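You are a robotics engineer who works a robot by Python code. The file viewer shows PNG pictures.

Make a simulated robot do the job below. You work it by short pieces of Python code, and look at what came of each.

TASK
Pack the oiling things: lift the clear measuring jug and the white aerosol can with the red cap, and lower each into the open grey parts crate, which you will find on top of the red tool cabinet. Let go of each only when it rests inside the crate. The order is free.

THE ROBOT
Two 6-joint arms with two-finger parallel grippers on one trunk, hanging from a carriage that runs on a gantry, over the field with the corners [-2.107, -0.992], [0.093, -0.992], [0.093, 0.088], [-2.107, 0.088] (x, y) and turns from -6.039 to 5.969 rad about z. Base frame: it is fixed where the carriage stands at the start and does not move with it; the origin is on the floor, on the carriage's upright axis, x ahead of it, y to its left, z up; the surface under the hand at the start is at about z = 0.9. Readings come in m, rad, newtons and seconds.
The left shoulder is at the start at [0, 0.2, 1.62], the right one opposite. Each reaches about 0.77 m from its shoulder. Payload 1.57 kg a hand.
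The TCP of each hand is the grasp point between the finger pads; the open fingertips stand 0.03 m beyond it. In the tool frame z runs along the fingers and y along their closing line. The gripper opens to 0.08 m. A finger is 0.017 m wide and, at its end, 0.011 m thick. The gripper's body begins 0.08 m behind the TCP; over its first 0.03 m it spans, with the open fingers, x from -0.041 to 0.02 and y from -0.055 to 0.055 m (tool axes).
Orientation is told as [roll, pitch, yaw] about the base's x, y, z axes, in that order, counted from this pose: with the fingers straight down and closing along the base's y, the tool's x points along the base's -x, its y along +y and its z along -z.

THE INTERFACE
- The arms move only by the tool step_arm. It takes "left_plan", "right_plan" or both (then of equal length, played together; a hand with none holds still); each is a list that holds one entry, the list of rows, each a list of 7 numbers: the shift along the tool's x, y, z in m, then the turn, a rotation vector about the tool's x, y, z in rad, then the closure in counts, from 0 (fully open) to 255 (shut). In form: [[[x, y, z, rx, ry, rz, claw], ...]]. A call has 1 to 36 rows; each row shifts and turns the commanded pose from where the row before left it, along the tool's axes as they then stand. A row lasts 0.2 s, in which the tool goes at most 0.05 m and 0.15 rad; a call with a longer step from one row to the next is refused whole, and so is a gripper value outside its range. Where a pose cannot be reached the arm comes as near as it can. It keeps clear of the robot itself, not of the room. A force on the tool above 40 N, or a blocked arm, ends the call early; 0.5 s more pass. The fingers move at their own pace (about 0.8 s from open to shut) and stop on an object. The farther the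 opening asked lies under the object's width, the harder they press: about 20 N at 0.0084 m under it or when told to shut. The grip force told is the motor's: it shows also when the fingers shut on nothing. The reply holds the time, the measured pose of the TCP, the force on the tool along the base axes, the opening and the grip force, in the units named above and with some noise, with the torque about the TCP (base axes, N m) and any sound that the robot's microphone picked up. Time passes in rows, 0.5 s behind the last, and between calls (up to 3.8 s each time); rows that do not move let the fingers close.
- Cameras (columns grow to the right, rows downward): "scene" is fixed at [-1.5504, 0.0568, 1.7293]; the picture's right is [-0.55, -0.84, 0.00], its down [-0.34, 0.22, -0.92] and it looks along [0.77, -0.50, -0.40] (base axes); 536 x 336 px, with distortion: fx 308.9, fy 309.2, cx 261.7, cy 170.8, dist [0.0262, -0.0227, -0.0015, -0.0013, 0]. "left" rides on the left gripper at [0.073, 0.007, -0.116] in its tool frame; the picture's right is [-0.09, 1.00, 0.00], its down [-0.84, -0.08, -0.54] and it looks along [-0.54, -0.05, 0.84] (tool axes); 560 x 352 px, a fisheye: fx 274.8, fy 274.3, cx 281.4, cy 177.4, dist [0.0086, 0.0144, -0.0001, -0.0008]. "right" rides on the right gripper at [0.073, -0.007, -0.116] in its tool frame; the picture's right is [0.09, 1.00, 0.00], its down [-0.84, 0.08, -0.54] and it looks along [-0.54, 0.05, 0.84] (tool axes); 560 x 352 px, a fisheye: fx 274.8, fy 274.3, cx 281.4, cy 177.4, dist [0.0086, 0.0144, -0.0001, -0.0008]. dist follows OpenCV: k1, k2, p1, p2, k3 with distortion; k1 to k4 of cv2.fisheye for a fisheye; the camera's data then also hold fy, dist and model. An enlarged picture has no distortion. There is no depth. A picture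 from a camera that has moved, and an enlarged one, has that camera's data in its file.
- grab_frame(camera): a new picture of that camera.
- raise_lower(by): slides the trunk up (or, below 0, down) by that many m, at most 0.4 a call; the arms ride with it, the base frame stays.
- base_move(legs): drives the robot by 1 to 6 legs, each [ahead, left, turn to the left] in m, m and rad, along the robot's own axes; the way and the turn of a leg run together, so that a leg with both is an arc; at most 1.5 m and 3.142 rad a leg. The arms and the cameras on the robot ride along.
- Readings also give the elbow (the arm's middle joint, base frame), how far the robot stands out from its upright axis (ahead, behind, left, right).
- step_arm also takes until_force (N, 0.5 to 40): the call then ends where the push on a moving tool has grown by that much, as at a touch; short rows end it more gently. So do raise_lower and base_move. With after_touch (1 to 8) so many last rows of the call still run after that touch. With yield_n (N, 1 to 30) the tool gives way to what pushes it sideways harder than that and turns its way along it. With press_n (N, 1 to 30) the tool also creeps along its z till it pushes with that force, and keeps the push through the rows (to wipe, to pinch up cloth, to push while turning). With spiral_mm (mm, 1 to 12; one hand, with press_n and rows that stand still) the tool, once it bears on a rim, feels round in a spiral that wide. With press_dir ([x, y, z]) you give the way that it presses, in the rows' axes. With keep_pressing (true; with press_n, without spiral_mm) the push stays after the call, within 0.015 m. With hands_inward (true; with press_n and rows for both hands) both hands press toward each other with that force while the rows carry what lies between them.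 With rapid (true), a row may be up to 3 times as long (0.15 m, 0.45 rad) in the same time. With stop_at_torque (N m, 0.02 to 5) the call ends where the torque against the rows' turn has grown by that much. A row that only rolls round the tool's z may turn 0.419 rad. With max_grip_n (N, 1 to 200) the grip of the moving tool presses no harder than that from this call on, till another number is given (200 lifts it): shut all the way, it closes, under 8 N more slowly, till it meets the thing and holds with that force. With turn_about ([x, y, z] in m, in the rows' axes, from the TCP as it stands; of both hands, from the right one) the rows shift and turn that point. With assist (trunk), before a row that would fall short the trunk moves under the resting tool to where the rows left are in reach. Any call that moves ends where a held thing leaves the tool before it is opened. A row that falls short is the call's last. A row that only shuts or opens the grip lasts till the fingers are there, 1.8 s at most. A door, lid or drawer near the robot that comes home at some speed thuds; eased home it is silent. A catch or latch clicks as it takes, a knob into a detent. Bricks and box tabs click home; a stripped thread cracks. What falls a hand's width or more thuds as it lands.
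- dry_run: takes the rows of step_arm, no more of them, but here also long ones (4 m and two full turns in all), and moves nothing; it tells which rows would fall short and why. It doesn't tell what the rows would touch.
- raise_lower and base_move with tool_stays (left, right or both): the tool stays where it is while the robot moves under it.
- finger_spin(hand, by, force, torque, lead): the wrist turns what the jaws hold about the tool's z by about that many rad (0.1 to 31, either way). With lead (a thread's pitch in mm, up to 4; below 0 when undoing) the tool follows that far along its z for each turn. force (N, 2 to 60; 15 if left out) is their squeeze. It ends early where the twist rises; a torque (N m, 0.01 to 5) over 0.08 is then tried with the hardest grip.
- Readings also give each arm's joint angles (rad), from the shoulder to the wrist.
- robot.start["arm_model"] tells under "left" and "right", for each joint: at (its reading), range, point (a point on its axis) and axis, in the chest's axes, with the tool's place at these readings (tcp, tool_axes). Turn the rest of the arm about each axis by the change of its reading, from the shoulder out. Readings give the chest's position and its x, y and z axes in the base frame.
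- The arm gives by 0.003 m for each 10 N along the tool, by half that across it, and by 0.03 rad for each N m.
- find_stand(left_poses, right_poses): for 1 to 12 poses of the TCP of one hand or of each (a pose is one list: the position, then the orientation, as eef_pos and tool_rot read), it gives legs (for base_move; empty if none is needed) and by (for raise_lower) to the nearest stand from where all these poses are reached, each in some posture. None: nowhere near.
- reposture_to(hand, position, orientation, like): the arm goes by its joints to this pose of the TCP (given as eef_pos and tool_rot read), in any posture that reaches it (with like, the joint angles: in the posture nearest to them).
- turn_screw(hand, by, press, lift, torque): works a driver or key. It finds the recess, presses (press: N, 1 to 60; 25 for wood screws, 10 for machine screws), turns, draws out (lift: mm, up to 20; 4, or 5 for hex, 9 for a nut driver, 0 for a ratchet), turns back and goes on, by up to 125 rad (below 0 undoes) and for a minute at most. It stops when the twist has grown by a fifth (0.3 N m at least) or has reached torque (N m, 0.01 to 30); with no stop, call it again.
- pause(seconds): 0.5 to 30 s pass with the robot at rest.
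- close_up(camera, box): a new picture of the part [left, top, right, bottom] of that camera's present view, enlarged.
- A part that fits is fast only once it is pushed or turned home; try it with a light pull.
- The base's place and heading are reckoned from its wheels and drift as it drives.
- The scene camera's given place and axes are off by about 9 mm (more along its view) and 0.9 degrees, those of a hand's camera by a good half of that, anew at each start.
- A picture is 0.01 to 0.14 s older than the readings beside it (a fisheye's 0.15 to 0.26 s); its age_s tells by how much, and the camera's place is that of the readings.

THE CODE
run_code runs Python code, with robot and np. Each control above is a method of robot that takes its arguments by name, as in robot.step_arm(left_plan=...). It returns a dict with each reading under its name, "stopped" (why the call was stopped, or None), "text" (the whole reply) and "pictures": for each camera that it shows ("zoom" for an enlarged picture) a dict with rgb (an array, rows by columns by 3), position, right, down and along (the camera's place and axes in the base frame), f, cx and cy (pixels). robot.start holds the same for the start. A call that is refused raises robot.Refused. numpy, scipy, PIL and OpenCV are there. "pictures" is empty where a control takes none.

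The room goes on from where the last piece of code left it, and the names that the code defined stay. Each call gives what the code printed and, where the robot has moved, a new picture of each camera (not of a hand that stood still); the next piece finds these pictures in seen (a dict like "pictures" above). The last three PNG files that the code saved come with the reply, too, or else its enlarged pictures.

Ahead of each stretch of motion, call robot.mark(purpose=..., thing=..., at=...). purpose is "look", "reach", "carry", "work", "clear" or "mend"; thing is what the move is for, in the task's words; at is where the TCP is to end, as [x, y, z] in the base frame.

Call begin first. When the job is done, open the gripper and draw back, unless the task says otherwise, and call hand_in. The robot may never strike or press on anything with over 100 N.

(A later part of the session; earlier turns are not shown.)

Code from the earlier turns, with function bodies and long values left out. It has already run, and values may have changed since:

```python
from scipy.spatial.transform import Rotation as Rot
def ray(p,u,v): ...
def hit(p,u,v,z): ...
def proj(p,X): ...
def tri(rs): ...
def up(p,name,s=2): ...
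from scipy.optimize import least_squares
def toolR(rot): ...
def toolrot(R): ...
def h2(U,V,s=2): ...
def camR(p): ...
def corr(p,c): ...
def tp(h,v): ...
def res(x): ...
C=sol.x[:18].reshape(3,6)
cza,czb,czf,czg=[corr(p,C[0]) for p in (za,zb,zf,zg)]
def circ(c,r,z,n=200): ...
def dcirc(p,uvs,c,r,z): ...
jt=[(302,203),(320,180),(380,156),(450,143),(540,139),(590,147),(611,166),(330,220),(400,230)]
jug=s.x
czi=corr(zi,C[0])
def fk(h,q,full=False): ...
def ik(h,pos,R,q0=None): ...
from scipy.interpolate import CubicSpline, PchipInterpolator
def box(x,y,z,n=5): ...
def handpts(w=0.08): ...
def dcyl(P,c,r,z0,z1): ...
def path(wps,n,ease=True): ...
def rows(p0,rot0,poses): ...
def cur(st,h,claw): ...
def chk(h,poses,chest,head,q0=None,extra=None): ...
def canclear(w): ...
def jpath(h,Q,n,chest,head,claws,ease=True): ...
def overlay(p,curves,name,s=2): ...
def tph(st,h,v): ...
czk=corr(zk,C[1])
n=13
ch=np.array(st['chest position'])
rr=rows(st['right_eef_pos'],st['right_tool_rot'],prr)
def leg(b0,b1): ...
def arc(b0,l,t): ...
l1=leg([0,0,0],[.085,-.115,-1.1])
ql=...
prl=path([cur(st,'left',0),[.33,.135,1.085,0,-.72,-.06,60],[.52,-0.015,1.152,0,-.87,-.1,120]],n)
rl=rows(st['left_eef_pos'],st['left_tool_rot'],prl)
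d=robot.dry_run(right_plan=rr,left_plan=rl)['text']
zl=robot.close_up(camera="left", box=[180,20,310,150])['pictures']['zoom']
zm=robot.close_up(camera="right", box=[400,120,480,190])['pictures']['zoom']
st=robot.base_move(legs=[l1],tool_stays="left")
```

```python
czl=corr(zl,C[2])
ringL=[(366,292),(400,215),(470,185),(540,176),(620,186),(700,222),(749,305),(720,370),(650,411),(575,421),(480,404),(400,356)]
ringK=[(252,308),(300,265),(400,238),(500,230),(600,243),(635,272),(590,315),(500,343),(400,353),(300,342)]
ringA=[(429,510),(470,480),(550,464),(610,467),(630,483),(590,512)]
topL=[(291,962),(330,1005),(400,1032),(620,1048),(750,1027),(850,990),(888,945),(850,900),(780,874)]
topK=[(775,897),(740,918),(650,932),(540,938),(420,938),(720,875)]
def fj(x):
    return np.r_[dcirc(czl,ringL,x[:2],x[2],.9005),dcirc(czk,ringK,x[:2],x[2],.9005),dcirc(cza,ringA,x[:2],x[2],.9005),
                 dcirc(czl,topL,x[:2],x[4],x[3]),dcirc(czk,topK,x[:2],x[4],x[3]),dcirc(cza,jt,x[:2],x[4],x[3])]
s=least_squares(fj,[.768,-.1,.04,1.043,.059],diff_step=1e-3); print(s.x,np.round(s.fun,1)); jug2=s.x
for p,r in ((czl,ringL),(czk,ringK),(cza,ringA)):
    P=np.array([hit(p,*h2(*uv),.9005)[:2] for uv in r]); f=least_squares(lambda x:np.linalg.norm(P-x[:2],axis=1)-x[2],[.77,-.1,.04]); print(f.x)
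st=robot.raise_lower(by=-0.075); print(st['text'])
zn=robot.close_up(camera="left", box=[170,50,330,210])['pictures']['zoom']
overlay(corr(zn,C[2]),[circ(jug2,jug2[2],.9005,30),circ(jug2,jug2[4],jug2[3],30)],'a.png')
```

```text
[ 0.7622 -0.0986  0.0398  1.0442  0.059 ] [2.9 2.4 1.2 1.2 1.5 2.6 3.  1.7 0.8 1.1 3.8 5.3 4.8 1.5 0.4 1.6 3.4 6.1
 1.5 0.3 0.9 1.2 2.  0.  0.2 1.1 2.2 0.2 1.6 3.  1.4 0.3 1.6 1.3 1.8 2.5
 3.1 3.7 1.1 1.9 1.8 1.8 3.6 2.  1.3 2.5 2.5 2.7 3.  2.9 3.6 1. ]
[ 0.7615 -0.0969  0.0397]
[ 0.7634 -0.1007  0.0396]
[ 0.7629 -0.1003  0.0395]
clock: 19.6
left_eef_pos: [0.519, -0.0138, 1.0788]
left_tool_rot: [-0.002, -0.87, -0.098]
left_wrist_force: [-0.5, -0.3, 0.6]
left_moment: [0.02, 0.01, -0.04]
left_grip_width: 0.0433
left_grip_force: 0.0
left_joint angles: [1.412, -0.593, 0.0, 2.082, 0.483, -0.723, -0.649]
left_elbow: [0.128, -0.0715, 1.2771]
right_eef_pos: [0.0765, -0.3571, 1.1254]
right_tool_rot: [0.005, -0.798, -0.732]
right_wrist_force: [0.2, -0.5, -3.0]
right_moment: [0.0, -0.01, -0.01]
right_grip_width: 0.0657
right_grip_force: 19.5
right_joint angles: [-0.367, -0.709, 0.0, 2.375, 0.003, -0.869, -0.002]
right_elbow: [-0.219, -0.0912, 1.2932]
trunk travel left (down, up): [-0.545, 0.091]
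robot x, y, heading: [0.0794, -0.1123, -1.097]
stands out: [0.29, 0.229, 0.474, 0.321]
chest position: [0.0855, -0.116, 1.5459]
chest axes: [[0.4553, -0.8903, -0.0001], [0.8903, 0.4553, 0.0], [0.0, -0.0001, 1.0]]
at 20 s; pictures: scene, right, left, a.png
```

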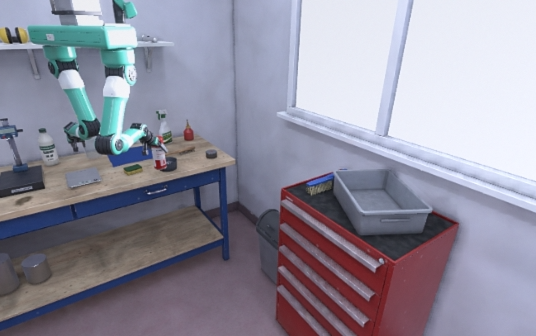

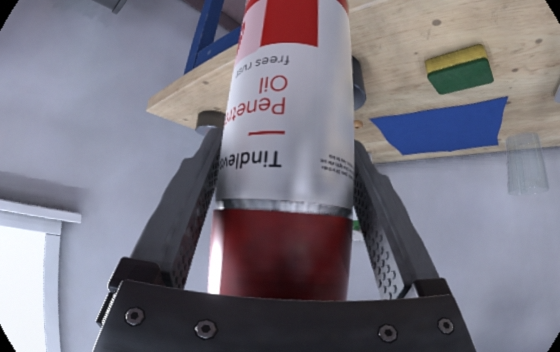

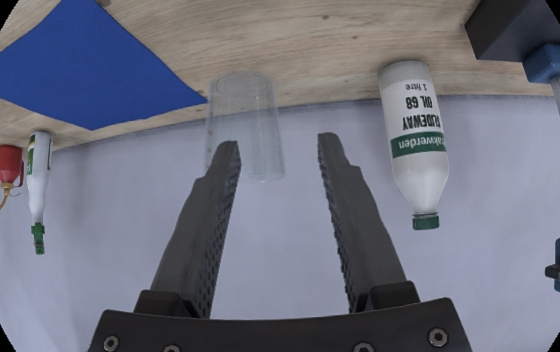

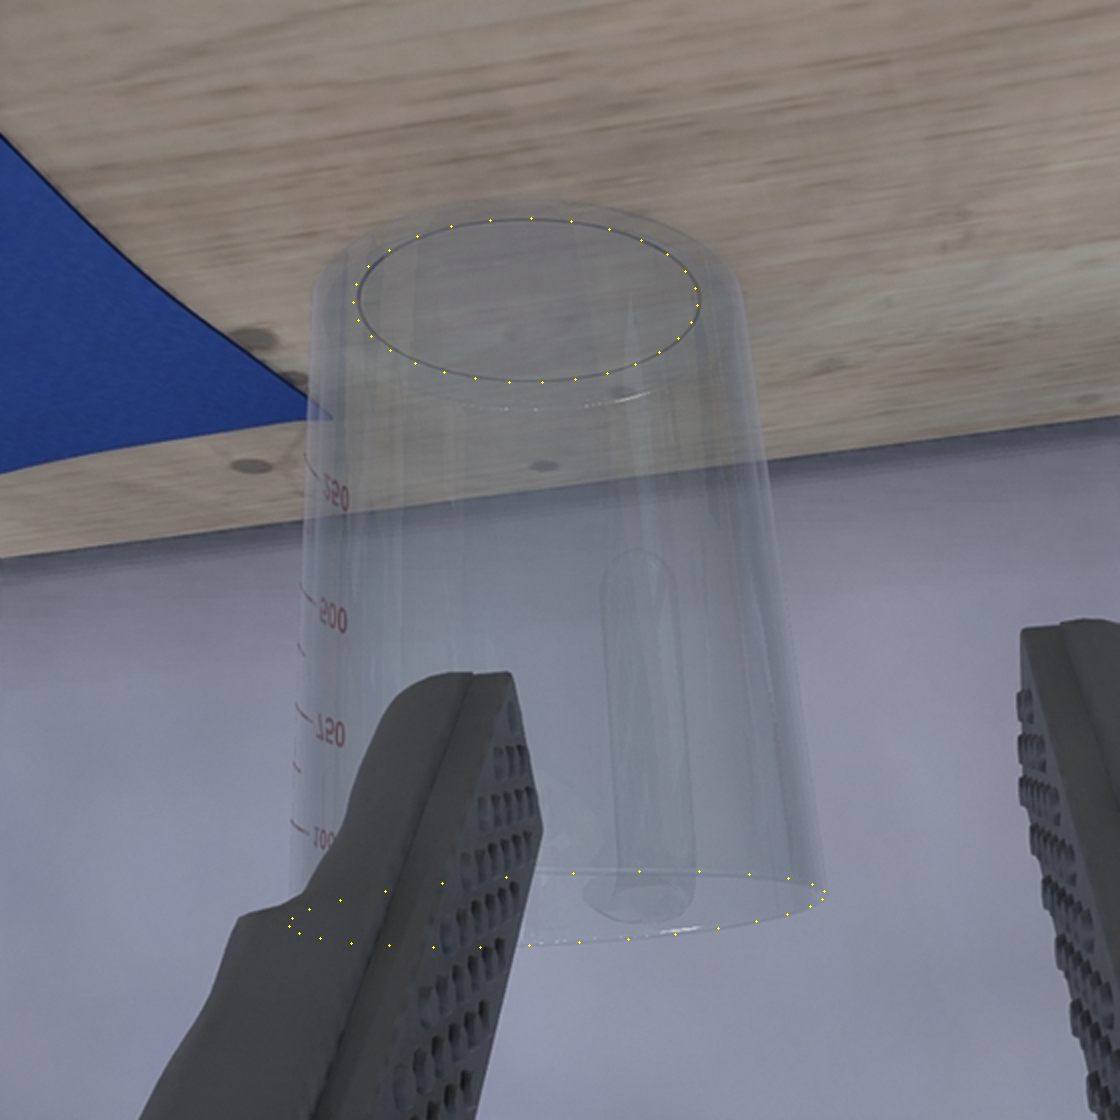

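```python
def head(st): a=np.array(st['chest axes']); return float(np.arctan2(a[1,0],a[0,0])) if False else float(st['robot x, y, heading'][2])
def rpy(tilt,pitch,yaw): # lean 'tilt' about the horizontal forward axis
    return Rot.from_matrix(Rot.from_euler('z',yaw).as_matrix()@Rot.from_euler('x',tilt).as_matrix()@Rot.from_euler('y',pitch).as_matrix()).as_euler('xyz')
og=rpy(-.056,-.8,-.03); print(og, toolR(og).T)
pre=[.727,-.042,1.088,*og,120]
prl=path([cur(st,'left',120),[.63,-.031,1.092,*rpy(-.03,-.84,-.055),120],pre],9)
chk('left',np.r_[prl,[[.765,-.0445,1.024,*og,120]]],st['chest position'],-1.098,st['left_joint angles'])
rl=rows(st['left_eef_pos'],st['left_tool_rot'],prl)
d=robot.dry_run(left_plan=rl)['text']; print(d); assert 'every row' in d
robot.mark(purpose="reach",thing="clear measuring jug",at=[0.765,-0.0445,1.024])
st=robot.step_arm(left_plan=rl); print(st['text'])
L2=robot.grab_frame(camera='left')['pictures']['left']
overlay(corr(L2,C[2]),[circ(jug2,jug2[2],.9005,40),circ(jug2,jug2[4],jug2[3],60),tph(st,'left',[(.006,.0216,.03),(.006,-.0216,.03)])],'a.png')
```

```text
[-0.0803 -0.7984  0.0276] [[-0.6976 -0.0192 -0.7162]
 [ 0.0299  0.998  -0.056 ]
 [ 0.7159 -0.0605 -0.6956]]
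[ 0.533 -0.016  1.082 -0.008 -0.867 -0.087] err 0.0000 [ 1.35 -0.55  2.08  0.4  -0.73 -0.53] 
[ 0.554 -0.02   1.085 -0.016 -0.862 -0.072] err 0.0000 [ 1.27 -0.49  2.07  0.3  -0.76 -0.38] 
[ 0.579 -0.024  1.089 -0.026 -0.855 -0.054] err 0.0000 [ 1.21 -0.41  2.04  0.21 -0.8  -0.25] 
[ 0.608 -0.028  1.091 -0.036 -0.847 -0.035] err 0.0000 [ 1.16 -0.31  1.99  0.15 -0.85 -0.16] 
[ 0.637 -0.032  1.092 -0.048 -0.837 -0.018] err 0.0000 [ 1.13 -0.21  1.92  0.11 -0.88 -0.11] 
[ 0.665 -0.035  1.092 -0.058 -0.826 -0.002] err 0.0000 [ 1.11 -0.11  1.83  0.09 -0.9  -0.07] 
[ 0.691 -0.038  1.091 -0.068 -0.815  0.011] err 0.0000 [ 1.1  -0.02  1.74  0.08 -0.91 -0.04] 
[ 0.712 -0.041  1.089 -0.075 -0.805  0.021] err 0.0000 [ 1.09  0.05  1.66  0.07 -0.9  -0.02] 
[ 0.727 -0.042  1.088 -0.08  -0.798  0.028] err 0.0000 [ 1.09  0.11  1.59  0.07 -0.9  -0.02] 
[ 0.765 -0.044  1.024 -0.08  -0.798  0.028] err 0.0000 [ 1.08  0.29  1.06  0.09 -0.55 -0.05] 
every row is in reach
clock: 21.9
left_eef_pos: [0.7288, -0.0421, 1.0873]
left_tool_rot: [-0.086, -0.799, 0.029]
left_wrist_force: [0.2, 0.3, -0.5]
left_moment: [0.03, 0.02, 0.0]
left_grip_width: 0.0433
left_grip_force: 0.0
left_joint angles: [1.089, 0.112, 0.0, 1.574, 0.077, -0.887, -0.021]
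left_elbow: [0.3275, -0.024, 1.2487]
right_eef_pos: [0.076, -0.3571, 1.1265]
right_tool_rot: [0.005, -0.798, -0.732]
right_wrist_force: [-1.3, 0.4, -2.7]
right_moment: [0.0, 0.01, 0.03]
right_grip_width: 0.0657
right_grip_force: 20.1
right_joint angles: [-0.368, -0.707, 0.0, 2.368, 0.003, -0.866, -0.002]
right_elbow: [-0.2185, -0.0933, 1.2953]
left joints allow a turn about the tool's z of: [2.967, -2.967]
trunk travel left (down, up): [-0.545, 0.091]
robot x, y, heading: [0.0794, -0.1123, -1.097]
stands out: [0.29, 0.229, 0.645, 0.321]
chest position: [0.0855, -0.116, 1.5462]
chest axes: [[0.4553, -0.8903, -0.0001], [0.8903, 0.4553, 0.0001], [-0.0001, -0.0001, 1.0]]
at 22 s; pictures: scene, left, a.png
```

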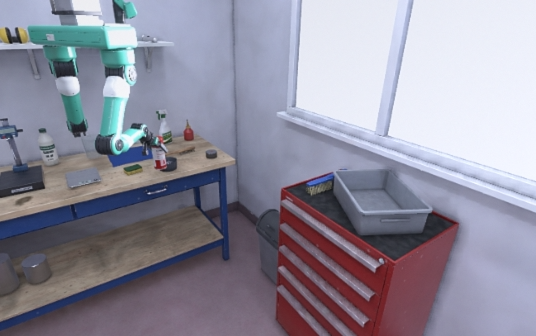

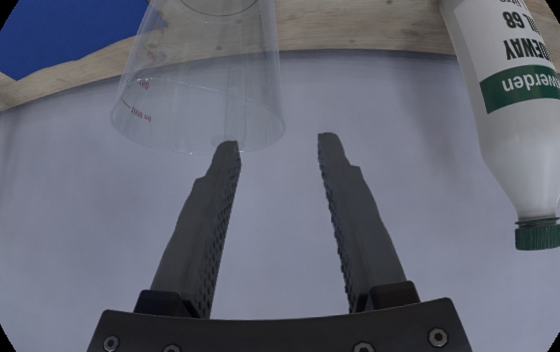

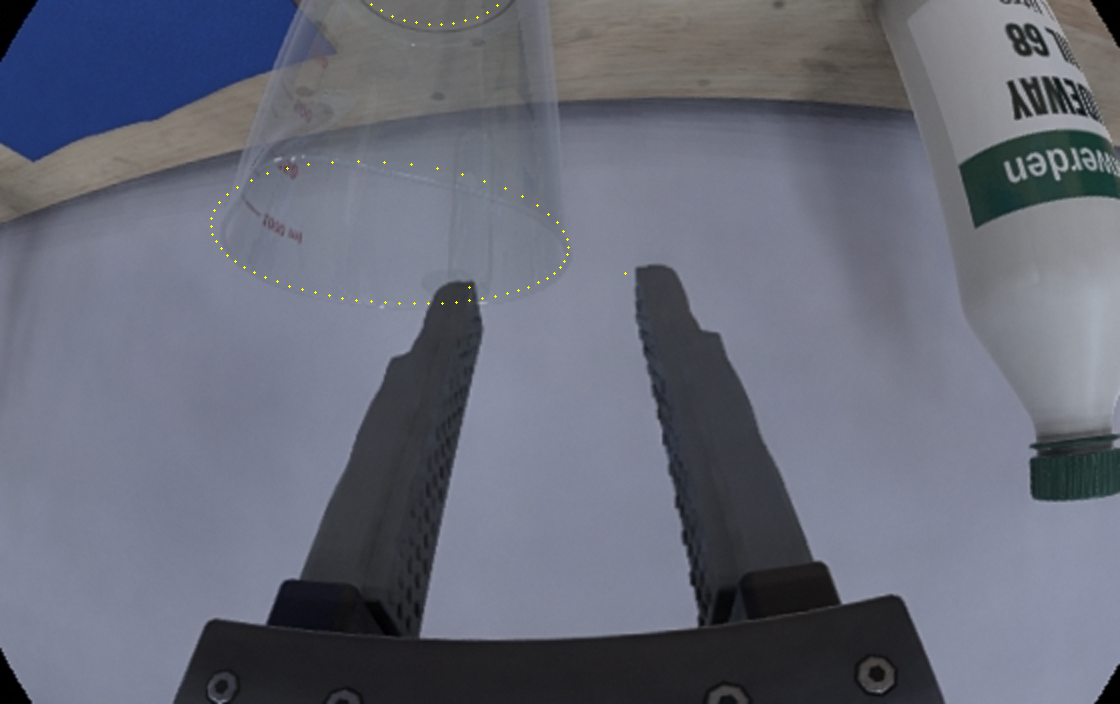

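```python
g=[.7665,-.0445,1.023,*og,120]
prl=path([cur(st,'left',120),g],5)
prl=np.r_[prl,[g],[g[:6]+[255]]]
rl=rows(st['left_eef_pos'],st['left_tool_rot'],prl)
st=robot.step_arm(left_plan=rl); print(st['text'])
zo=robot.close_up(camera="scene", box=[70,115,126,167])['pictures']['zoom']; up(zo,'a.png')
zp=robot.close_up(camera="right", box=[470,110,560,215])['pictures']['zoom']; up(zp,'b.png')
```

```text
clock: 24.1
left_eef_pos: [0.7649, -0.0445, 1.0232]
left_tool_rot: [-0.077, -0.797, 0.03]
left_wrist_force: [0.4, -1.0, 1.7]
left_mean force: [0.14, -0.57, 0.2]
left_moment: [-0.07, 0.09, 0.07]
left_grip_width: 0.013
left_grip_force: 19.6
left_joint angles: [1.077, 0.297, 0.0, 1.042, 0.077, -0.541, -0.03]
left_elbow: [0.3855, -0.0275, 1.2653]
right_eef_pos: [0.0761, -0.3573, 1.1264]
right_tool_rot: [0.005, -0.798, -0.732]
right_wrist_force: [0.8, 0.7, -4.1]
right_mean force: [-0.06, 0.0, -3.16]
right_moment: [0.0, 0.02, 0.02]
right_grip_width: 0.0657
right_grip_force: 20.4
right_joint angles: [-0.368, -0.707, 0.0, 2.368, 0.003, -0.866, 0.0]
right_elbow: [-0.2185, -0.0933, 1.2953]
left joints allow a turn about the tool's z of: [2.967, -2.967]
trunk travel left (down, up): [-0.545, 0.091]
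robot x, y, heading: [0.0794, -0.1124, -1.097]
stands out: [0.29, 0.228, 0.67, 0.321]
chest position: [0.0856, -0.1161, 1.5462]
chest axes: [[0.4553, -0.8903, 0.0001], [0.8903, 0.4553, 0.0001], [-0.0002, 0.0, 1.0]]
at 24 s; pictures: scene, left, a.png, b.png
```

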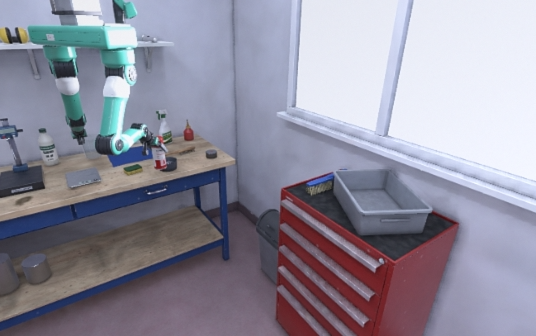

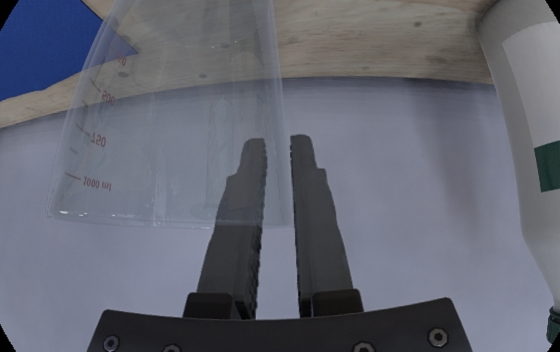

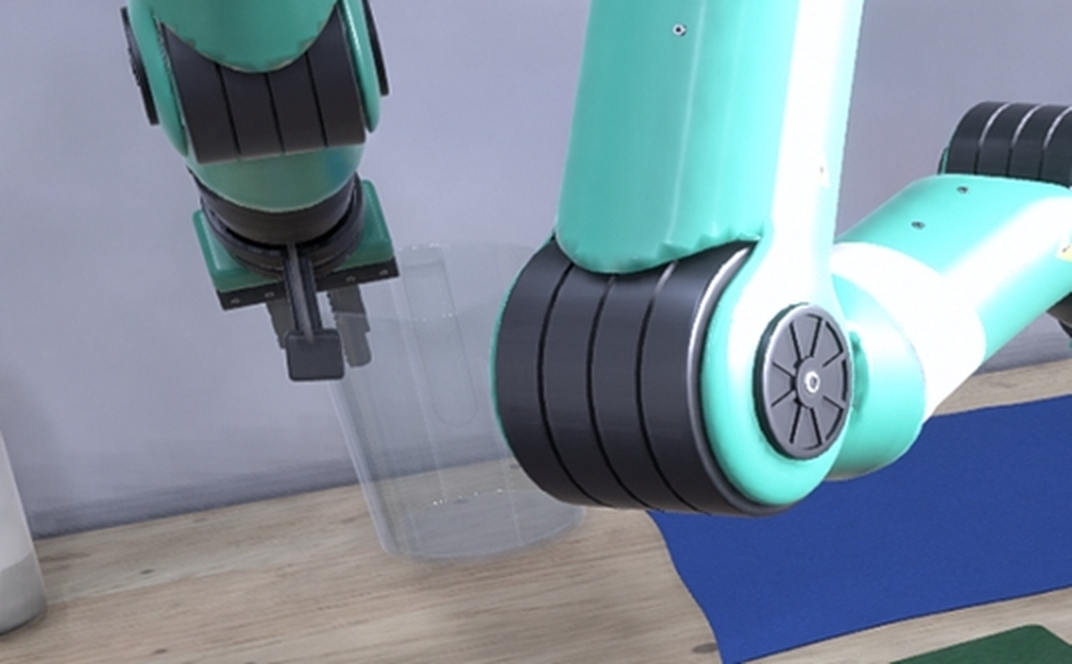

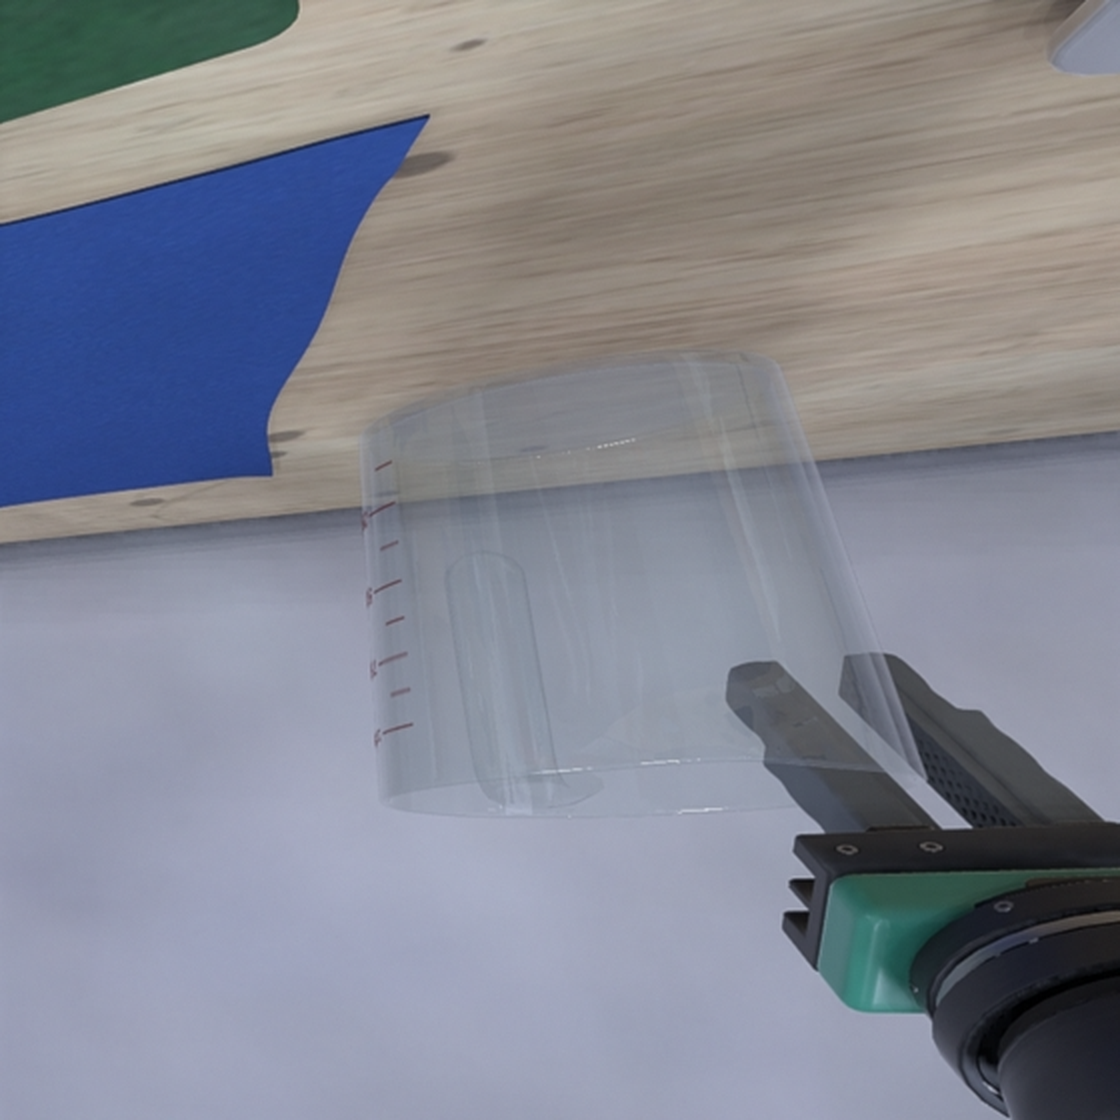

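```python
robot.mark(purpose="carry",thing="clear measuring jug",at=[0.765,-0.0445,1.112])
st=robot.raise_lower(by=0.089); print(st['text'])
zo=robot.close_up(camera="scene", box=[64,100,124,160])['pictures']['zoom']; 
zp=robot.close_up(camera="right", box=[470,110,560,215])['pictures']['zoom']
dz=st['left_eef_pos'][2]-1.0232
overlay(corr(zo,C[0]),[circ(jug2,.051,.9+dz,30),circ(jug2,jug2[4],jug2[3]+dz,30)],'a.png')
overlay(corr(zp,C[1]),[circ(jug2,.051,.9+dz,30),circ(jug2,jug2[4],jug2[3]+dz,30)],'b.png')
```

```text
clock: 25.8
left_eef_pos: [0.7642, -0.0443, 1.111]
left_tool_rot: [-0.07, -0.797, 0.023]
left_wrist_force: [0.0, -0.9, -1.6]
left_moment: [0.07, 0.04, 0.0]
left_grip_width: 0.0124
left_grip_force: 20.0
left_joint angles: [1.077, 0.295, 0.0, 1.049, 0.072, -0.545, -0.028]
left_elbow: [0.3812, -0.0274, 1.3551]
right_eef_pos: [0.0762, -0.3562, 1.2136]
right_tool_rot: [0.005, -0.798, -0.732]
right_wrist_force: [-0.7, -1.0, -2.8]
right_moment: [0.02, -0.01, 0.02]
right_grip_width: 0.0657
right_grip_force: 20.1
right_joint angles: [-0.367, -0.705, 0.0, 2.372, 0.003, -0.869, -0.002]
right_elbow: [-0.2204, -0.0911, 1.382]
trunk travel left (down, up): [-0.634, 0.002]
robot x, y, heading: [0.0794, -0.1124, -1.097]
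stands out: [0.29, 0.228, 0.669, 0.321]
chest position: [0.085, -0.1146, 1.6332]
chest axes: [[0.4553, -0.8903, -0.0001], [0.8903, 0.4553, -0.0001], [0.0001, -0.0001, 1.0]]
at 26 s; pictures: scene, right, left, a.png, b.png
```

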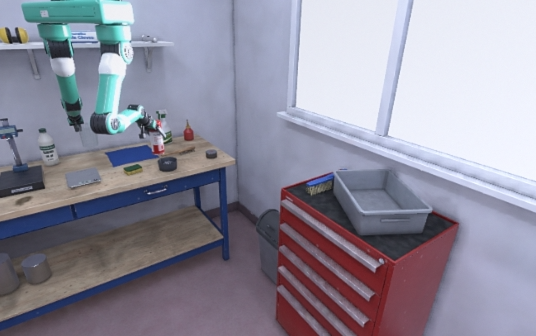

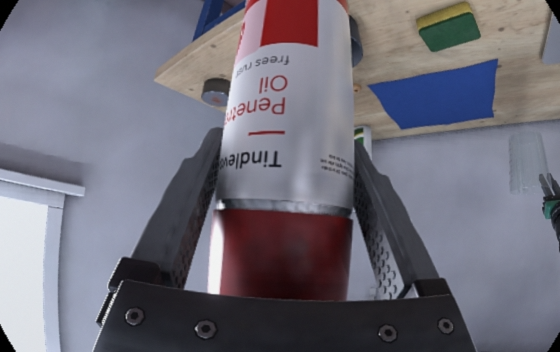

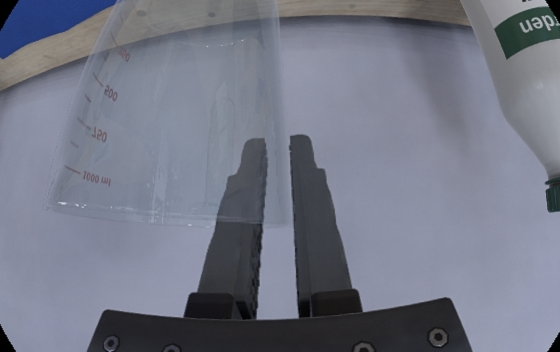

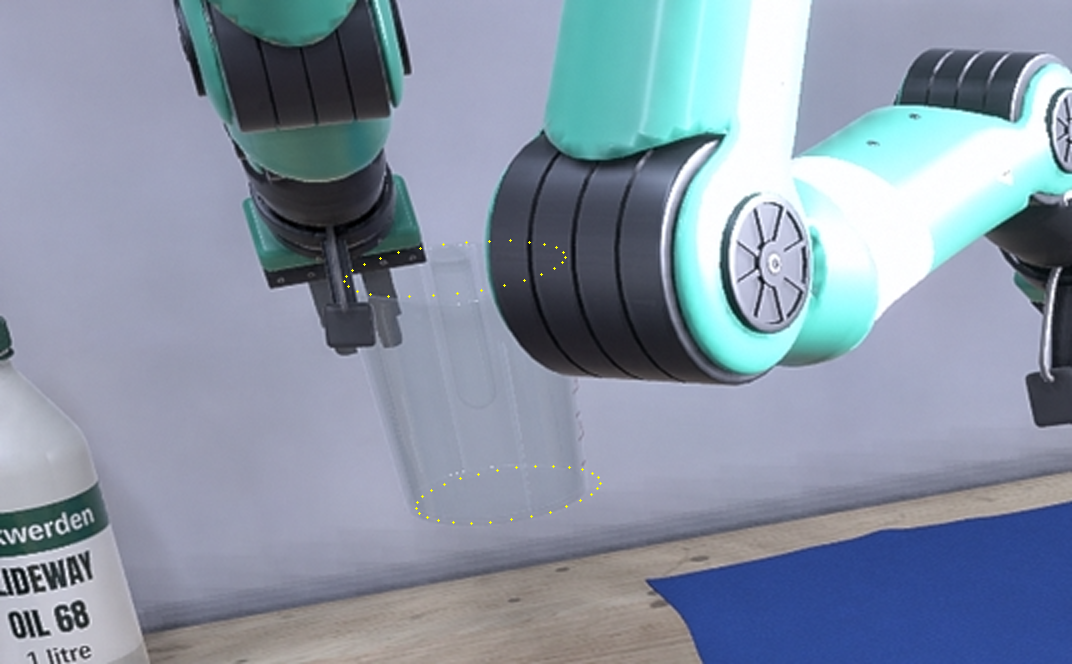

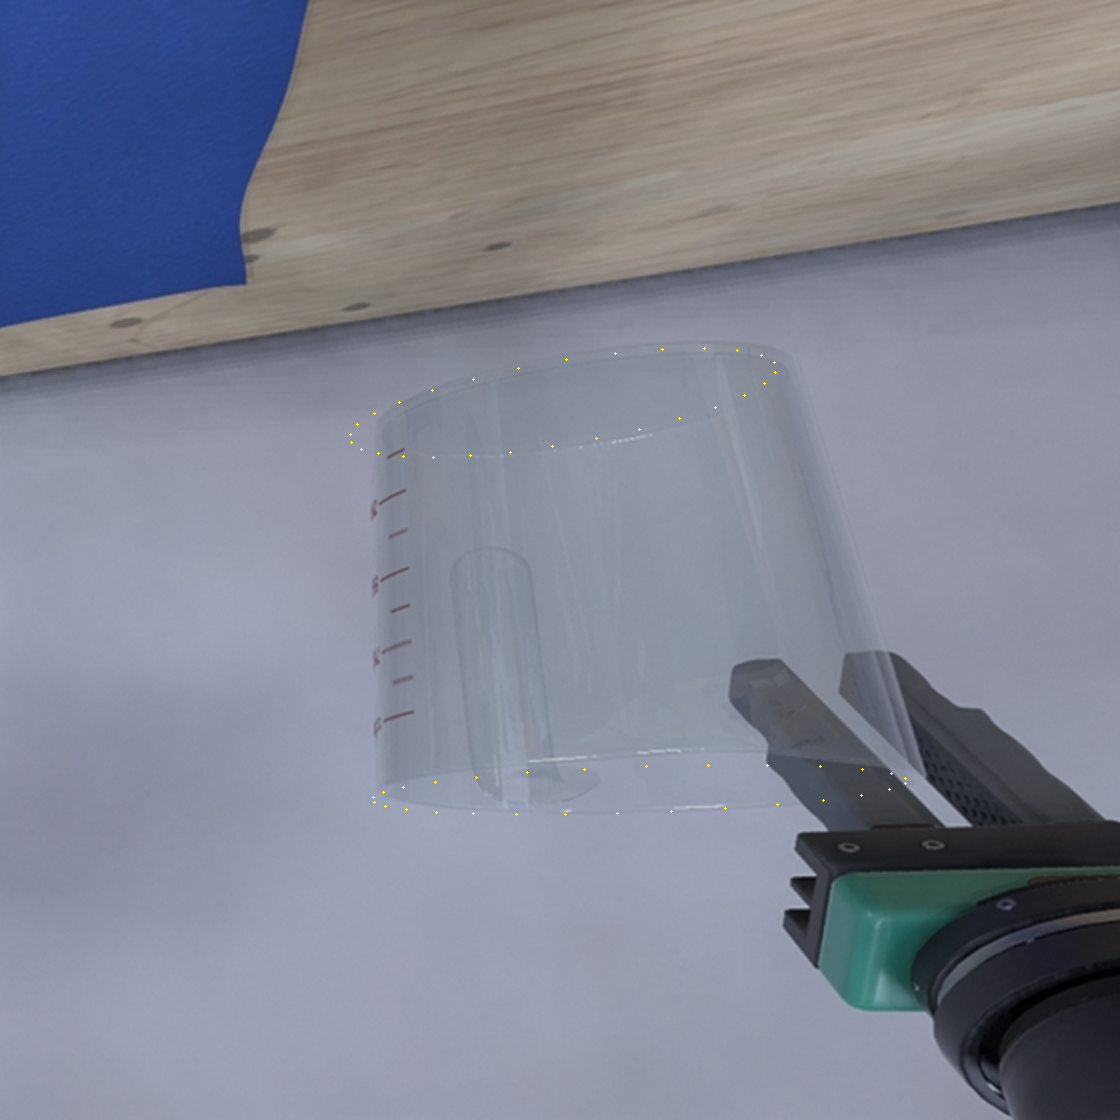

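```python
ch=np.array(st['chest position']); hd=-1.098
sh=ch[:2]+0.1996*np.array([-np.sin(hd),np.cos(hd)])
def pol(r,a,z): return [sh[0]+r*np.cos(a),sh[1]+r*np.sin(a),z,*rpy(-.075,-.8,a),255]
W=np.array([[.501,-.04,1.111],[.40,-.16,1.155],[.28,-.7,1.205],[.208,hd-.49,1.232]])
n=16
ss=np.r_[0,np.cumsum([.125,.22,.27])]; ss/=ss[-1]; f=PchipInterpolator(ss,W); t=np.arange(1,n+1)/n; t=.45*t+.55*t*t*(3-2*t)
prl=np.array([pol(*v) for v in f(t)])
chk('left',prl,ch,hd,st['left_joint angles'])
rl=rows(st['left_eef_pos'],st['left_tool_rot'],prl)
d=robot.dry_run(left_plan=rl)['text']; print(d)
```

```text
[ 0.744 -0.048  1.119 -0.107 -0.797  0.026] err 0.0000 [ 1.08  0.2   1.22  0.13 -0.63 -0.08] 
[ 0.719 -0.057  1.13  -0.107 -0.797  0.004] err 0.0000 [ 1.06  0.1   1.4   0.12 -0.71 -0.07] 
[ 0.69  -0.07   1.142 -0.107 -0.797 -0.031] err 0.0000 [ 1.03  0.    1.58  0.12 -0.78 -0.06] 
[ 0.66  -0.086  1.154 -0.107 -0.797 -0.079] err 0.0000 [ 0.99 -0.1   1.73  0.12 -0.84 -0.06] 
[ 0.627 -0.107  1.166 -0.107 -0.797 -0.149] err 0.0000 [ 0.93 -0.19  1.87  0.12 -0.89 -0.06] 
[ 0.59  -0.135  1.178 -0.107 -0.797 -0.251] err 0.0000 [ 0.83 -0.28  2.    0.12 -0.92 -0.07] 
[ 0.549 -0.164  1.189 -0.107 -0.797 -0.377] err 0.0000 [ 0.72 -0.37  2.11  0.13 -0.95 -0.08] 
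[ 0.507 -0.189  1.199 -0.107 -0.797 -0.516] err 0.0000 [ 0.59 -0.46  2.2   0.14 -0.96 -0.09] 
[ 0.468 -0.208  1.207 -0.107 -0.797 -0.655] err 0.0000 [ 0.47 -0.52  2.27  0.15 -0.96 -0.11] 
[ 0.429 -0.222  1.213 -0.107 -0.797 -0.795] err 0.0000 [ 0.35 -0.58  2.33  0.17 -0.96 -0.13] 
[ 0.392 -0.231  1.219 -0.107 -0.797 -0.938] err 0.0000 [ 0.22 -0.64  2.37  0.19 -0.95 -0.16] 
[ 0.356 -0.236  1.224 -0.107 -0.797 -1.078] err 0.0000 [ 0.11 -0.69  2.41  0.21 -0.94 -0.19] 
[ 0.325 -0.237  1.227 -0.107 -0.797 -1.211] err 0.0000 [ 0.   -0.72  2.43  0.24 -0.94 -0.22] 
[ 0.298 -0.236  1.23  -0.107 -0.797 -1.331] err 0.0000 [-0.09 -0.75  2.45  0.26 -0.93 -0.25] 
[ 0.276 -0.234  1.231 -0.107 -0.797 -1.433] err 0.0000 [-0.18 -0.77  2.46  0.28 -0.93 -0.28] 
[ 0.259 -0.232  1.232 -0.107 -0.797 -1.511] err 0.0000 [-0.24 -0.78  2.47  0.29 -0.93 -0.3 ] 
Traceback (most recent call last):
  File "code22", line 10, in <module>
    rl=rows(st['left_eef_pos'],st['left_tool_rot'],prl)
  File "code9", line 25, in rows
    o=np.array(out); assert np.linalg.norm(o[:,:3],axis=1).max()<.05 and np.linalg.norm(o[:,3:6],axis=1).max()<.15,(np.linalg.norm(o[:,:3],axis=1).max(),np.linalg.norm(o[:,3:6],axis=1).max())
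                            ^^^^^^^^^^^^^^^^^^^^^^^^^^^^^^^^^^^^^^^^^^^^^^^^^^^^^^^^^^^^^^^^^^^^^^^^^^^^^^^^^^^^^^
AssertionError: (np.float64(0.051034544151241736), np.float64(0.14250217908676457))
at 26 s; pictures: none, as the robot has not moved
```

```python
W=np.array([[.501,-.04,1.111],[.40,-.16,1.15],[.28,-.7,1.195],[.205,hd-.49,1.232]])
n=20
f=PchipInterpolator(ss,W); t=np.arange(1,n+1)/n; t=.45*t+.55*t*t*(3-2*t)
prl=np.array([pol(*v) for v in f(t)])
rl=rows(st['left_eef_pos'],st['left_tool_rot'],prl)
d=robot.dry_run(left_plan=rl)['text']; print(d); assert 'every row' in d
robot.mark(purpose="carry",thing="clear measuring jug",at=prl[-1][:3].tolist())
st=robot.step_arm(left_plan=rl); print(st['text'])
```

```text
every row is in reach
clock: 30.6
left_eef_pos: [0.2609, -0.2285, 1.2326]
left_tool_rot: [-0.109, -0.807, -1.509]
left_wrist_force: [0.2, -0.1, -2.1]
left_moment: [0.01, -0.03, 0.01]
left_grip_width: 0.0124
left_grip_force: 20.4
left_joint angles: [-0.173, -0.803, 0.0, 2.468, 0.351, -0.923, -0.389]
left_elbow: [0.205, 0.1614, 1.397]
right_eef_pos: [0.0762, -0.3561, 1.2139]
right_tool_rot: [0.005, -0.798, -0.732]
right_wrist_force: [-0.3, 0.2, -3.6]
right_moment: [0.03, -0.01, 0.02]
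right_grip_width: 0.0657
right_grip_force: 20.0
right_joint angles: [-0.367, -0.707, 0.0, 2.374, 0.003, -0.871, -0.002]
right_elbow: [-0.2204, -0.0911, 1.382]
left joints allow a turn about the tool's z of: [2.618, -3.316]
trunk travel left (down, up): [-0.634, 0.002]
robot x, y, heading: [0.0794, -0.1124, -1.097]
stands out: [0.29, 0.257, 0.284, 0.321]
chest position: [0.0851, -0.1146, 1.6332]
chest axes: [[0.4553, -0.8903, -0.0001], [0.8903, 0.4553, 0.0], [0.0, -0.0001, 1.0]]
at 31 s; pictures: scene, left
```

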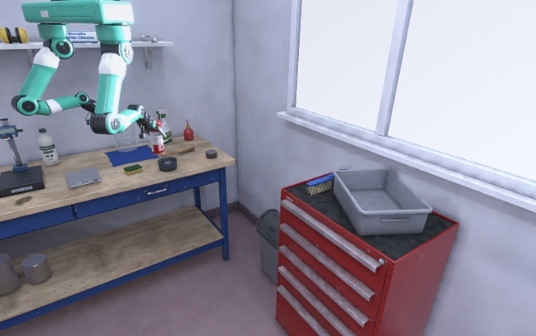

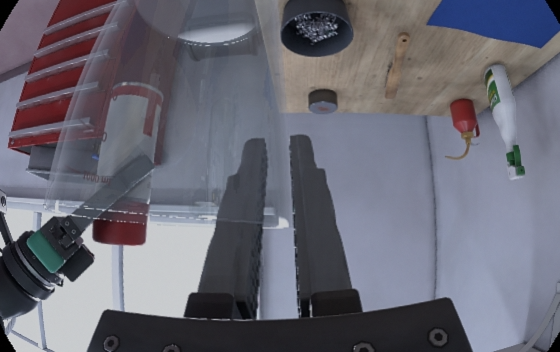

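```python
b0=[.085,-.115,-1.098]; b1=[-.572,-.691,-2.09]
l2=leg(b0,b1); print(l2,[np.round(arc(b0,l2,t),2) for t in (.25,.5,.75,1)])
robot.mark(purpose="carry",thing="clear measuring jug and white aerosol can with the red cap",at=[-0.575,-0.9,1.232])
st=robot.base_move(legs=[l2]); print(st['text'])
```

```text
[0.6160387256431592, -0.6706199674645497, -0.9919999999999998] [array([-0.02, -0.32, -1.35]), array([-0.17, -0.49, -1.59]), array([-0.36, -0.61, -1.84]), array([-0.57, -0.69, -2.09])]
clock: 35.5
left_eef_pos: [-0.5761, -0.8966, 1.2329]
left_tool_rot: [-0.106, -0.804, -2.511]
left_wrist_force: [-0.7, -0.6, -1.5]
left_moment: [-0.07, -0.05, 0.0]
left_grip_width: 0.0124
left_grip_force: 19.8
left_joint angles: [-0.185, -0.803, 0.0, 2.466, 0.342, -0.916, -0.375]
left_elbow: [-0.2745, -0.6407, 1.3999]
right_eef_pos: [-0.7842, -0.8098, 1.2139]
right_tool_rot: [0.004, -0.796, -1.735]
right_wrist_force: [-0.5, 0.2, -3.2]
right_moment: [0.03, -0.03, 0.02]
right_grip_width: 0.0654
right_grip_force: 20.1
right_joint angles: [-0.367, -0.707, 0.0, 2.374, 0.003, -0.871, -0.002]
right_elbow: [-0.7206, -0.4145, 1.3812]
trunk travel left (down, up): [-0.633, 0.003]
robot x, y, heading: [-0.5751, -0.6905, -2.103]
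stands out: [0.29, 0.257, 0.287, 0.321]
chest position: [-0.5758, -0.6869, 1.6332]
chest axes: [[-0.5062, -0.8624, -0.0001], [0.8624, -0.5062, 0.0], [-0.0001, -0.0001, 1.0]]
cut short: leg 1
at 35 s; pictures: scene, right, left
```

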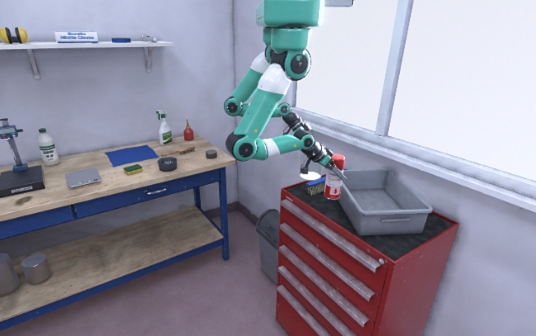

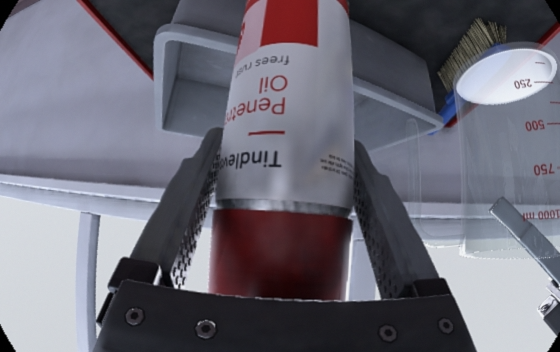

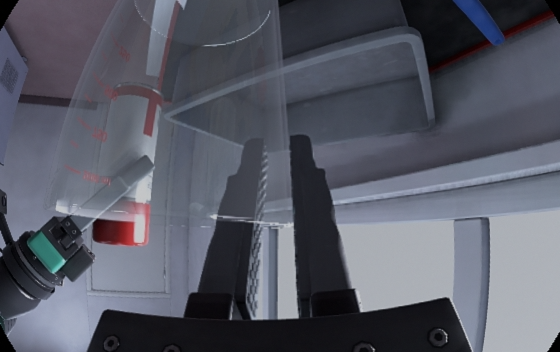

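```python
R2=robot.grab_frame(camera='right')['pictures']['right']; L2=robot.grab_frame(camera='left')['pictures']['left']
cR2=corr(R2,C[1]); cL2=corr(L2,C[2])
def poly(P,n=25):
    P=np.array(P); return np.concatenate([np.linspace(P[i],P[(i+1)%len(P)],n) for i in range(len(P))])
rim=[hit(czf,*h2(*uv),1.075) for uv in [(345,103),(497,322),(862,306),(630,98)]]
def bright(p,g=0.65):
    q=dict(p); q['rgb']=(255*(p['rgb']/255.)**g).astype(np.uint8); return q
overlay(bright(cR2),[poly(rim)],'a.png'); overlay(bright(cL2),[poly(rim)],'b.png')
zq=robot.close_up(camera="scene", box=[270,110,450,250])['pictures']['zoom']; czq=corr(zq,C[0])
overlay(czq,[poly(rim),tph(st,'right',[(0,-.04,.03),(0,-.04,0)])],'c.png')
```

```text
at 35 s; pictures: a.png, b.png, c.png
```

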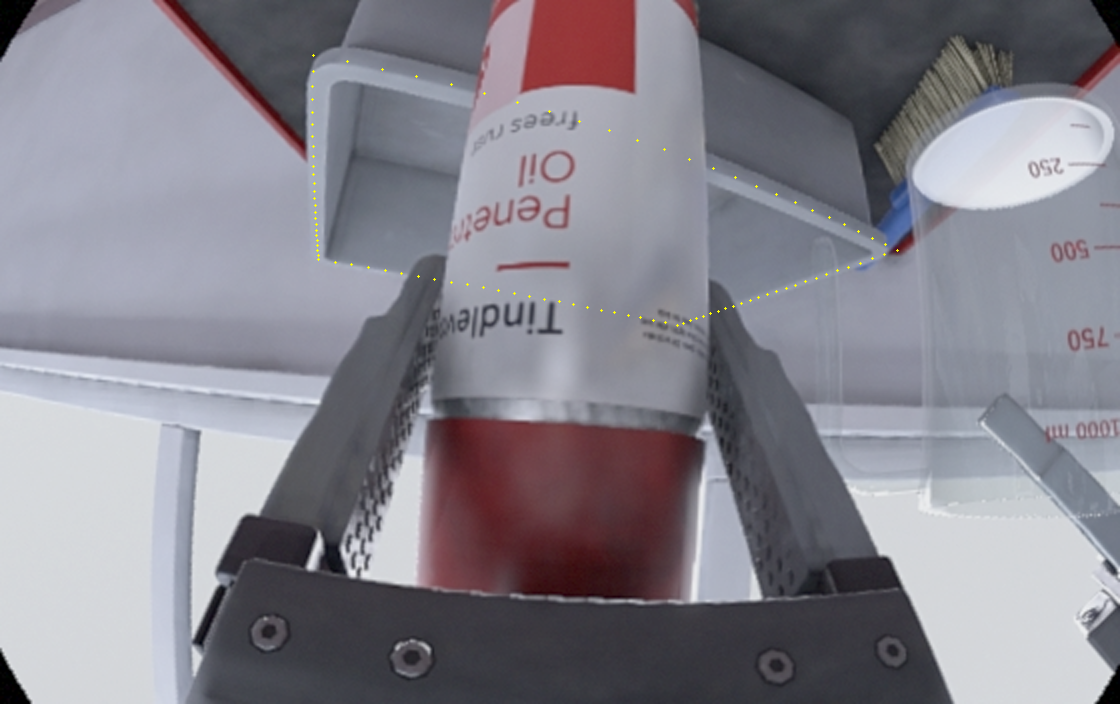

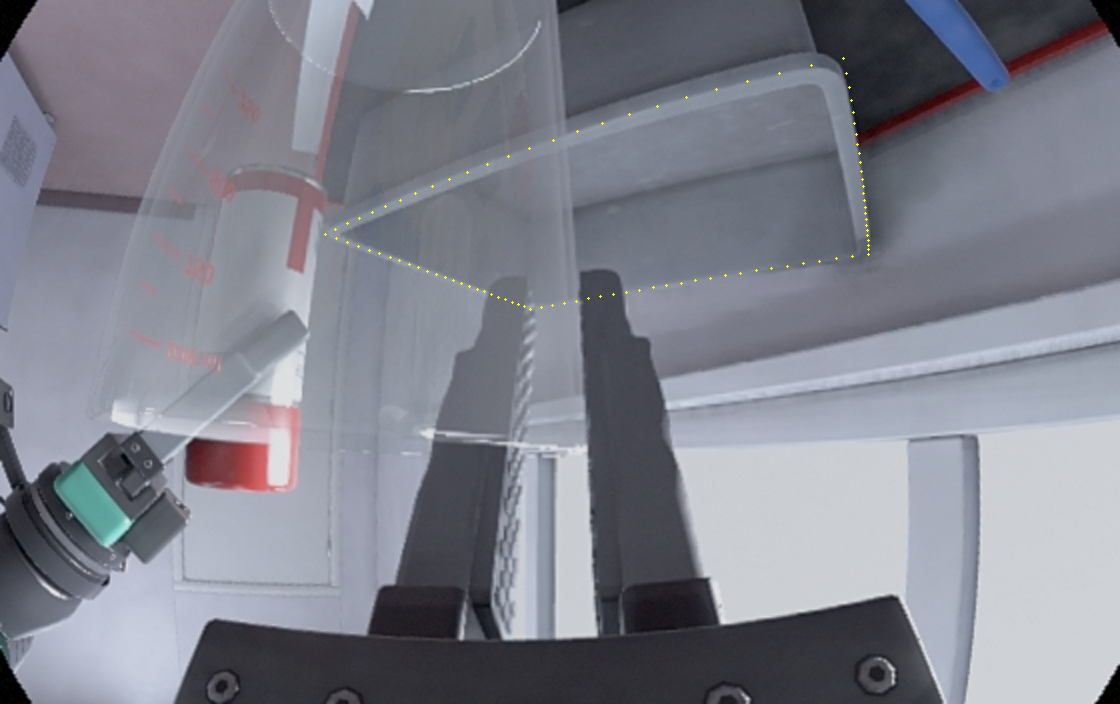

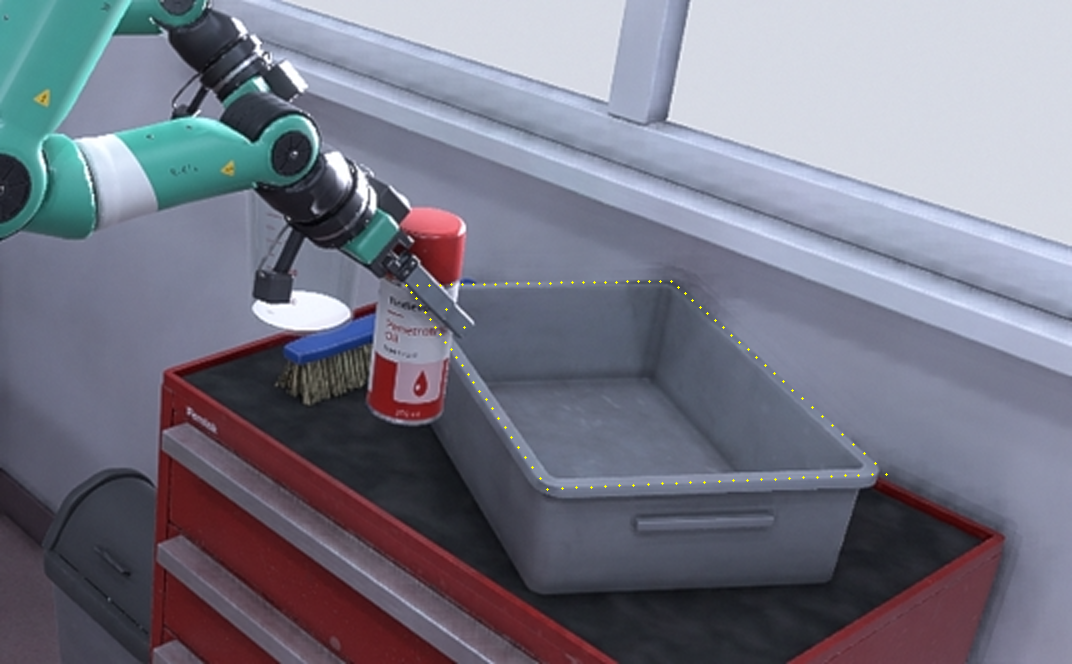

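```python
rim=np.array(rim); cc=rim.mean(0); ul=(rim[0]+rim[3]-rim[1]-rim[2])[:2]; ul/=np.linalg.norm(ul); uf=np.array([ul[1],-ul[0]])
print('centre',cc,'left',ul,'fwd',uf,np.arctan2(uf[1],uf[0]))
def crate(X): X=np.atleast_2d(X); return np.c_[(X[:,:2]-cc[:2])@uf,(X[:,:2]-cc[:2])@ul,X[:,2]]
print(crate(rim))
# sill front top edge: a line along x
def yz(p,uv): o,d=ray(p,*h2(*uv)); return o[1:],d[1:]
def x2(a,b): t=np.linalg.solve(np.c_[a[1],-b[1]],b[0]-a[0]); return a[0]+t[0]*a[1]
print('sill',x2(yz(czi,(600,338)),yz(cR2,(200,378))),x2(yz(czi,(157,183)),yz(cL2,(900,357))))
print('floor far edge',x2(yz(czq,(653,380)),yz(cL2,(835,152))), tri([ray(czq,*h2(653,380)),ray(cL2,*h2(838,151))]))
Tj=toolR([-0.077,-0.797,0.03]).T@(np.array([.762,-.095,.9])-np.array([.7649,-.0445,1.0232]))
Th=toolR([-0.077,-0.797,0.03]).T@(np.array([.865,-.095,1.03])-np.array([.7649,-.0445,1.0232]))
Tc=toolR([-0.002,-0.803,-0.342]).T@(np.array([.2335,-.2855,.9])-np.array([.2327,-.2858,1.0083]))
print('base',crate(np.array(st['chest position'])))
for nm,h,v in (('jug base','left',Tj),('handle','left',Th),('L tcp','left',[0,0,0]),('L cam',"left",[.09,.007,-.125]),('can base','right',Tc),('R cam','right',[.09,-.007,-.125])):
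    print(nm,crate(tph(st,h,v)))
```

```text
centre [-0.8123 -1.0725  1.075 ] left [ 0.8764 -0.4815] fwd [-0.4815 -0.8764] -2.0732007633075873
[[-0.1457  0.203   1.075 ]
 [-0.1476 -0.1994  1.075 ]
 [ 0.1476 -0.1984  1.075 ]
 [ 0.1457  0.1948  1.075 ]]
sill [-1.262   1.1795] [-1.2318  1.188 ]
floor far edge [-1.3271  0.9346] (array([-0.72  , -1.2852,  0.9605]), [0.0017, 0.0017])
base [[-0.4518  0.0216  1.6332]]
jug base [[-0.2945  0.0765  1.1107]]
handle [[-0.2032  0.0309  1.2415]]
L tcp [[-0.2679  0.1223  1.2329]]
L cam [[-0.3965  0.2048  1.2538]]
can base [[-0.2442 -0.1009  1.1056]]
R cam [[-0.3849 -0.1594  1.237 ]]
at 35 s; pictures: none, as the robot has not moved
```

```python
robot.mark(purpose="carry",thing="clear measuring jug and white aerosol can with the red cap",at=[-0.705,-1.117,1.232])
st=robot.base_move(legs=[[0.255,0.0,0.0]]); print(st['text'])
def rep():
    for nm,h,v in (('jug base','left',Tj),('handle','left',Th),('L tcp','left',[0,0,0]),('L cam',"left",[.09,.007,-.125]),('can base','right',Tc),('R cam','right',[.09,-.007,-.125])):
        print(nm,crate(tph(st,h,v)))
rep()
zq=robot.close_up(camera="scene", box=[310,110,460,250])['pictures']['zoom']; czq=corr(zq,C[0])
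jb_=tph(st,'left',Tj)[0]; cb_=tph(st,'right',Tc)[0]
overlay(czq,[poly(rim),circ(jb_,.051,jb_[2],30),circ(cb_,.033,cb_[2],30)],'c.png')
R3=robot.grab_frame(camera='right')['pictures']['right']; L3=robot.grab_frame(camera='left')['pictures']['left']
overlay(bright(corr(R3,C[1])),[poly(rim),circ(jb_,.051,jb_[2],30)],'a.png'); overlay(bright(corr(L3,C[2])),[poly(rim),circ(cb_,.033,cb_[2],30)],'b.png')
```

```text
clock: 37.4
left_eef_pos: [-0.7047, -1.1142, 1.233]
left_tool_rot: [-0.106, -0.804, -2.513]
left_wrist_force: [-0.6, 0.0, -2.1]
left_moment: [-0.1, -0.07, -0.02]
left_grip_width: 0.0124
left_grip_force: 19.6
left_joint angles: [-0.185, -0.805, 0.0, 2.466, 0.342, -0.916, -0.375]
left_elbow: [-0.4053, -0.8607, 1.3989]
right_eef_pos: [-0.9131, -1.0293, 1.2128]
right_tool_rot: [0.004, -0.796, -1.737]
right_wrist_force: [0.1, 0.5, -2.7]
right_moment: [0.04, 0.02, 0.0]
right_grip_width: 0.0654
right_grip_force: 19.6
right_joint angles: [-0.367, -0.707, 0.0, 2.374, 0.003, -0.871, -0.002]
right_elbow: [-0.851, -0.6377, 1.3818]
trunk travel left (down, up): [-0.633, 0.003]
robot x, y, heading: [-0.7026, -0.9077, -2.105]
stands out: [0.29, 0.257, 0.287, 0.321]
chest position: [-0.7034, -0.9051, 1.6335]
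chest axes: [[-0.5077, -0.8615, -0.0001], [0.8615, -0.5077, 0.0], [-0.0001, -0.0001, 1.0]]
jug base [[-0.0419  0.0686  1.1108]]
handle [[0.0493 0.0229 1.2416]]
L tcp [[-0.0153  0.1144  1.233 ]]
L cam [[-0.1437  0.1971  1.2539]]
can base [[ 0.0103 -0.1082  1.1045]]
R cam [[-0.1306 -0.1664  1.2359]]
at 37 s; pictures: scene, right, left, c.png, a.png, b.png
```

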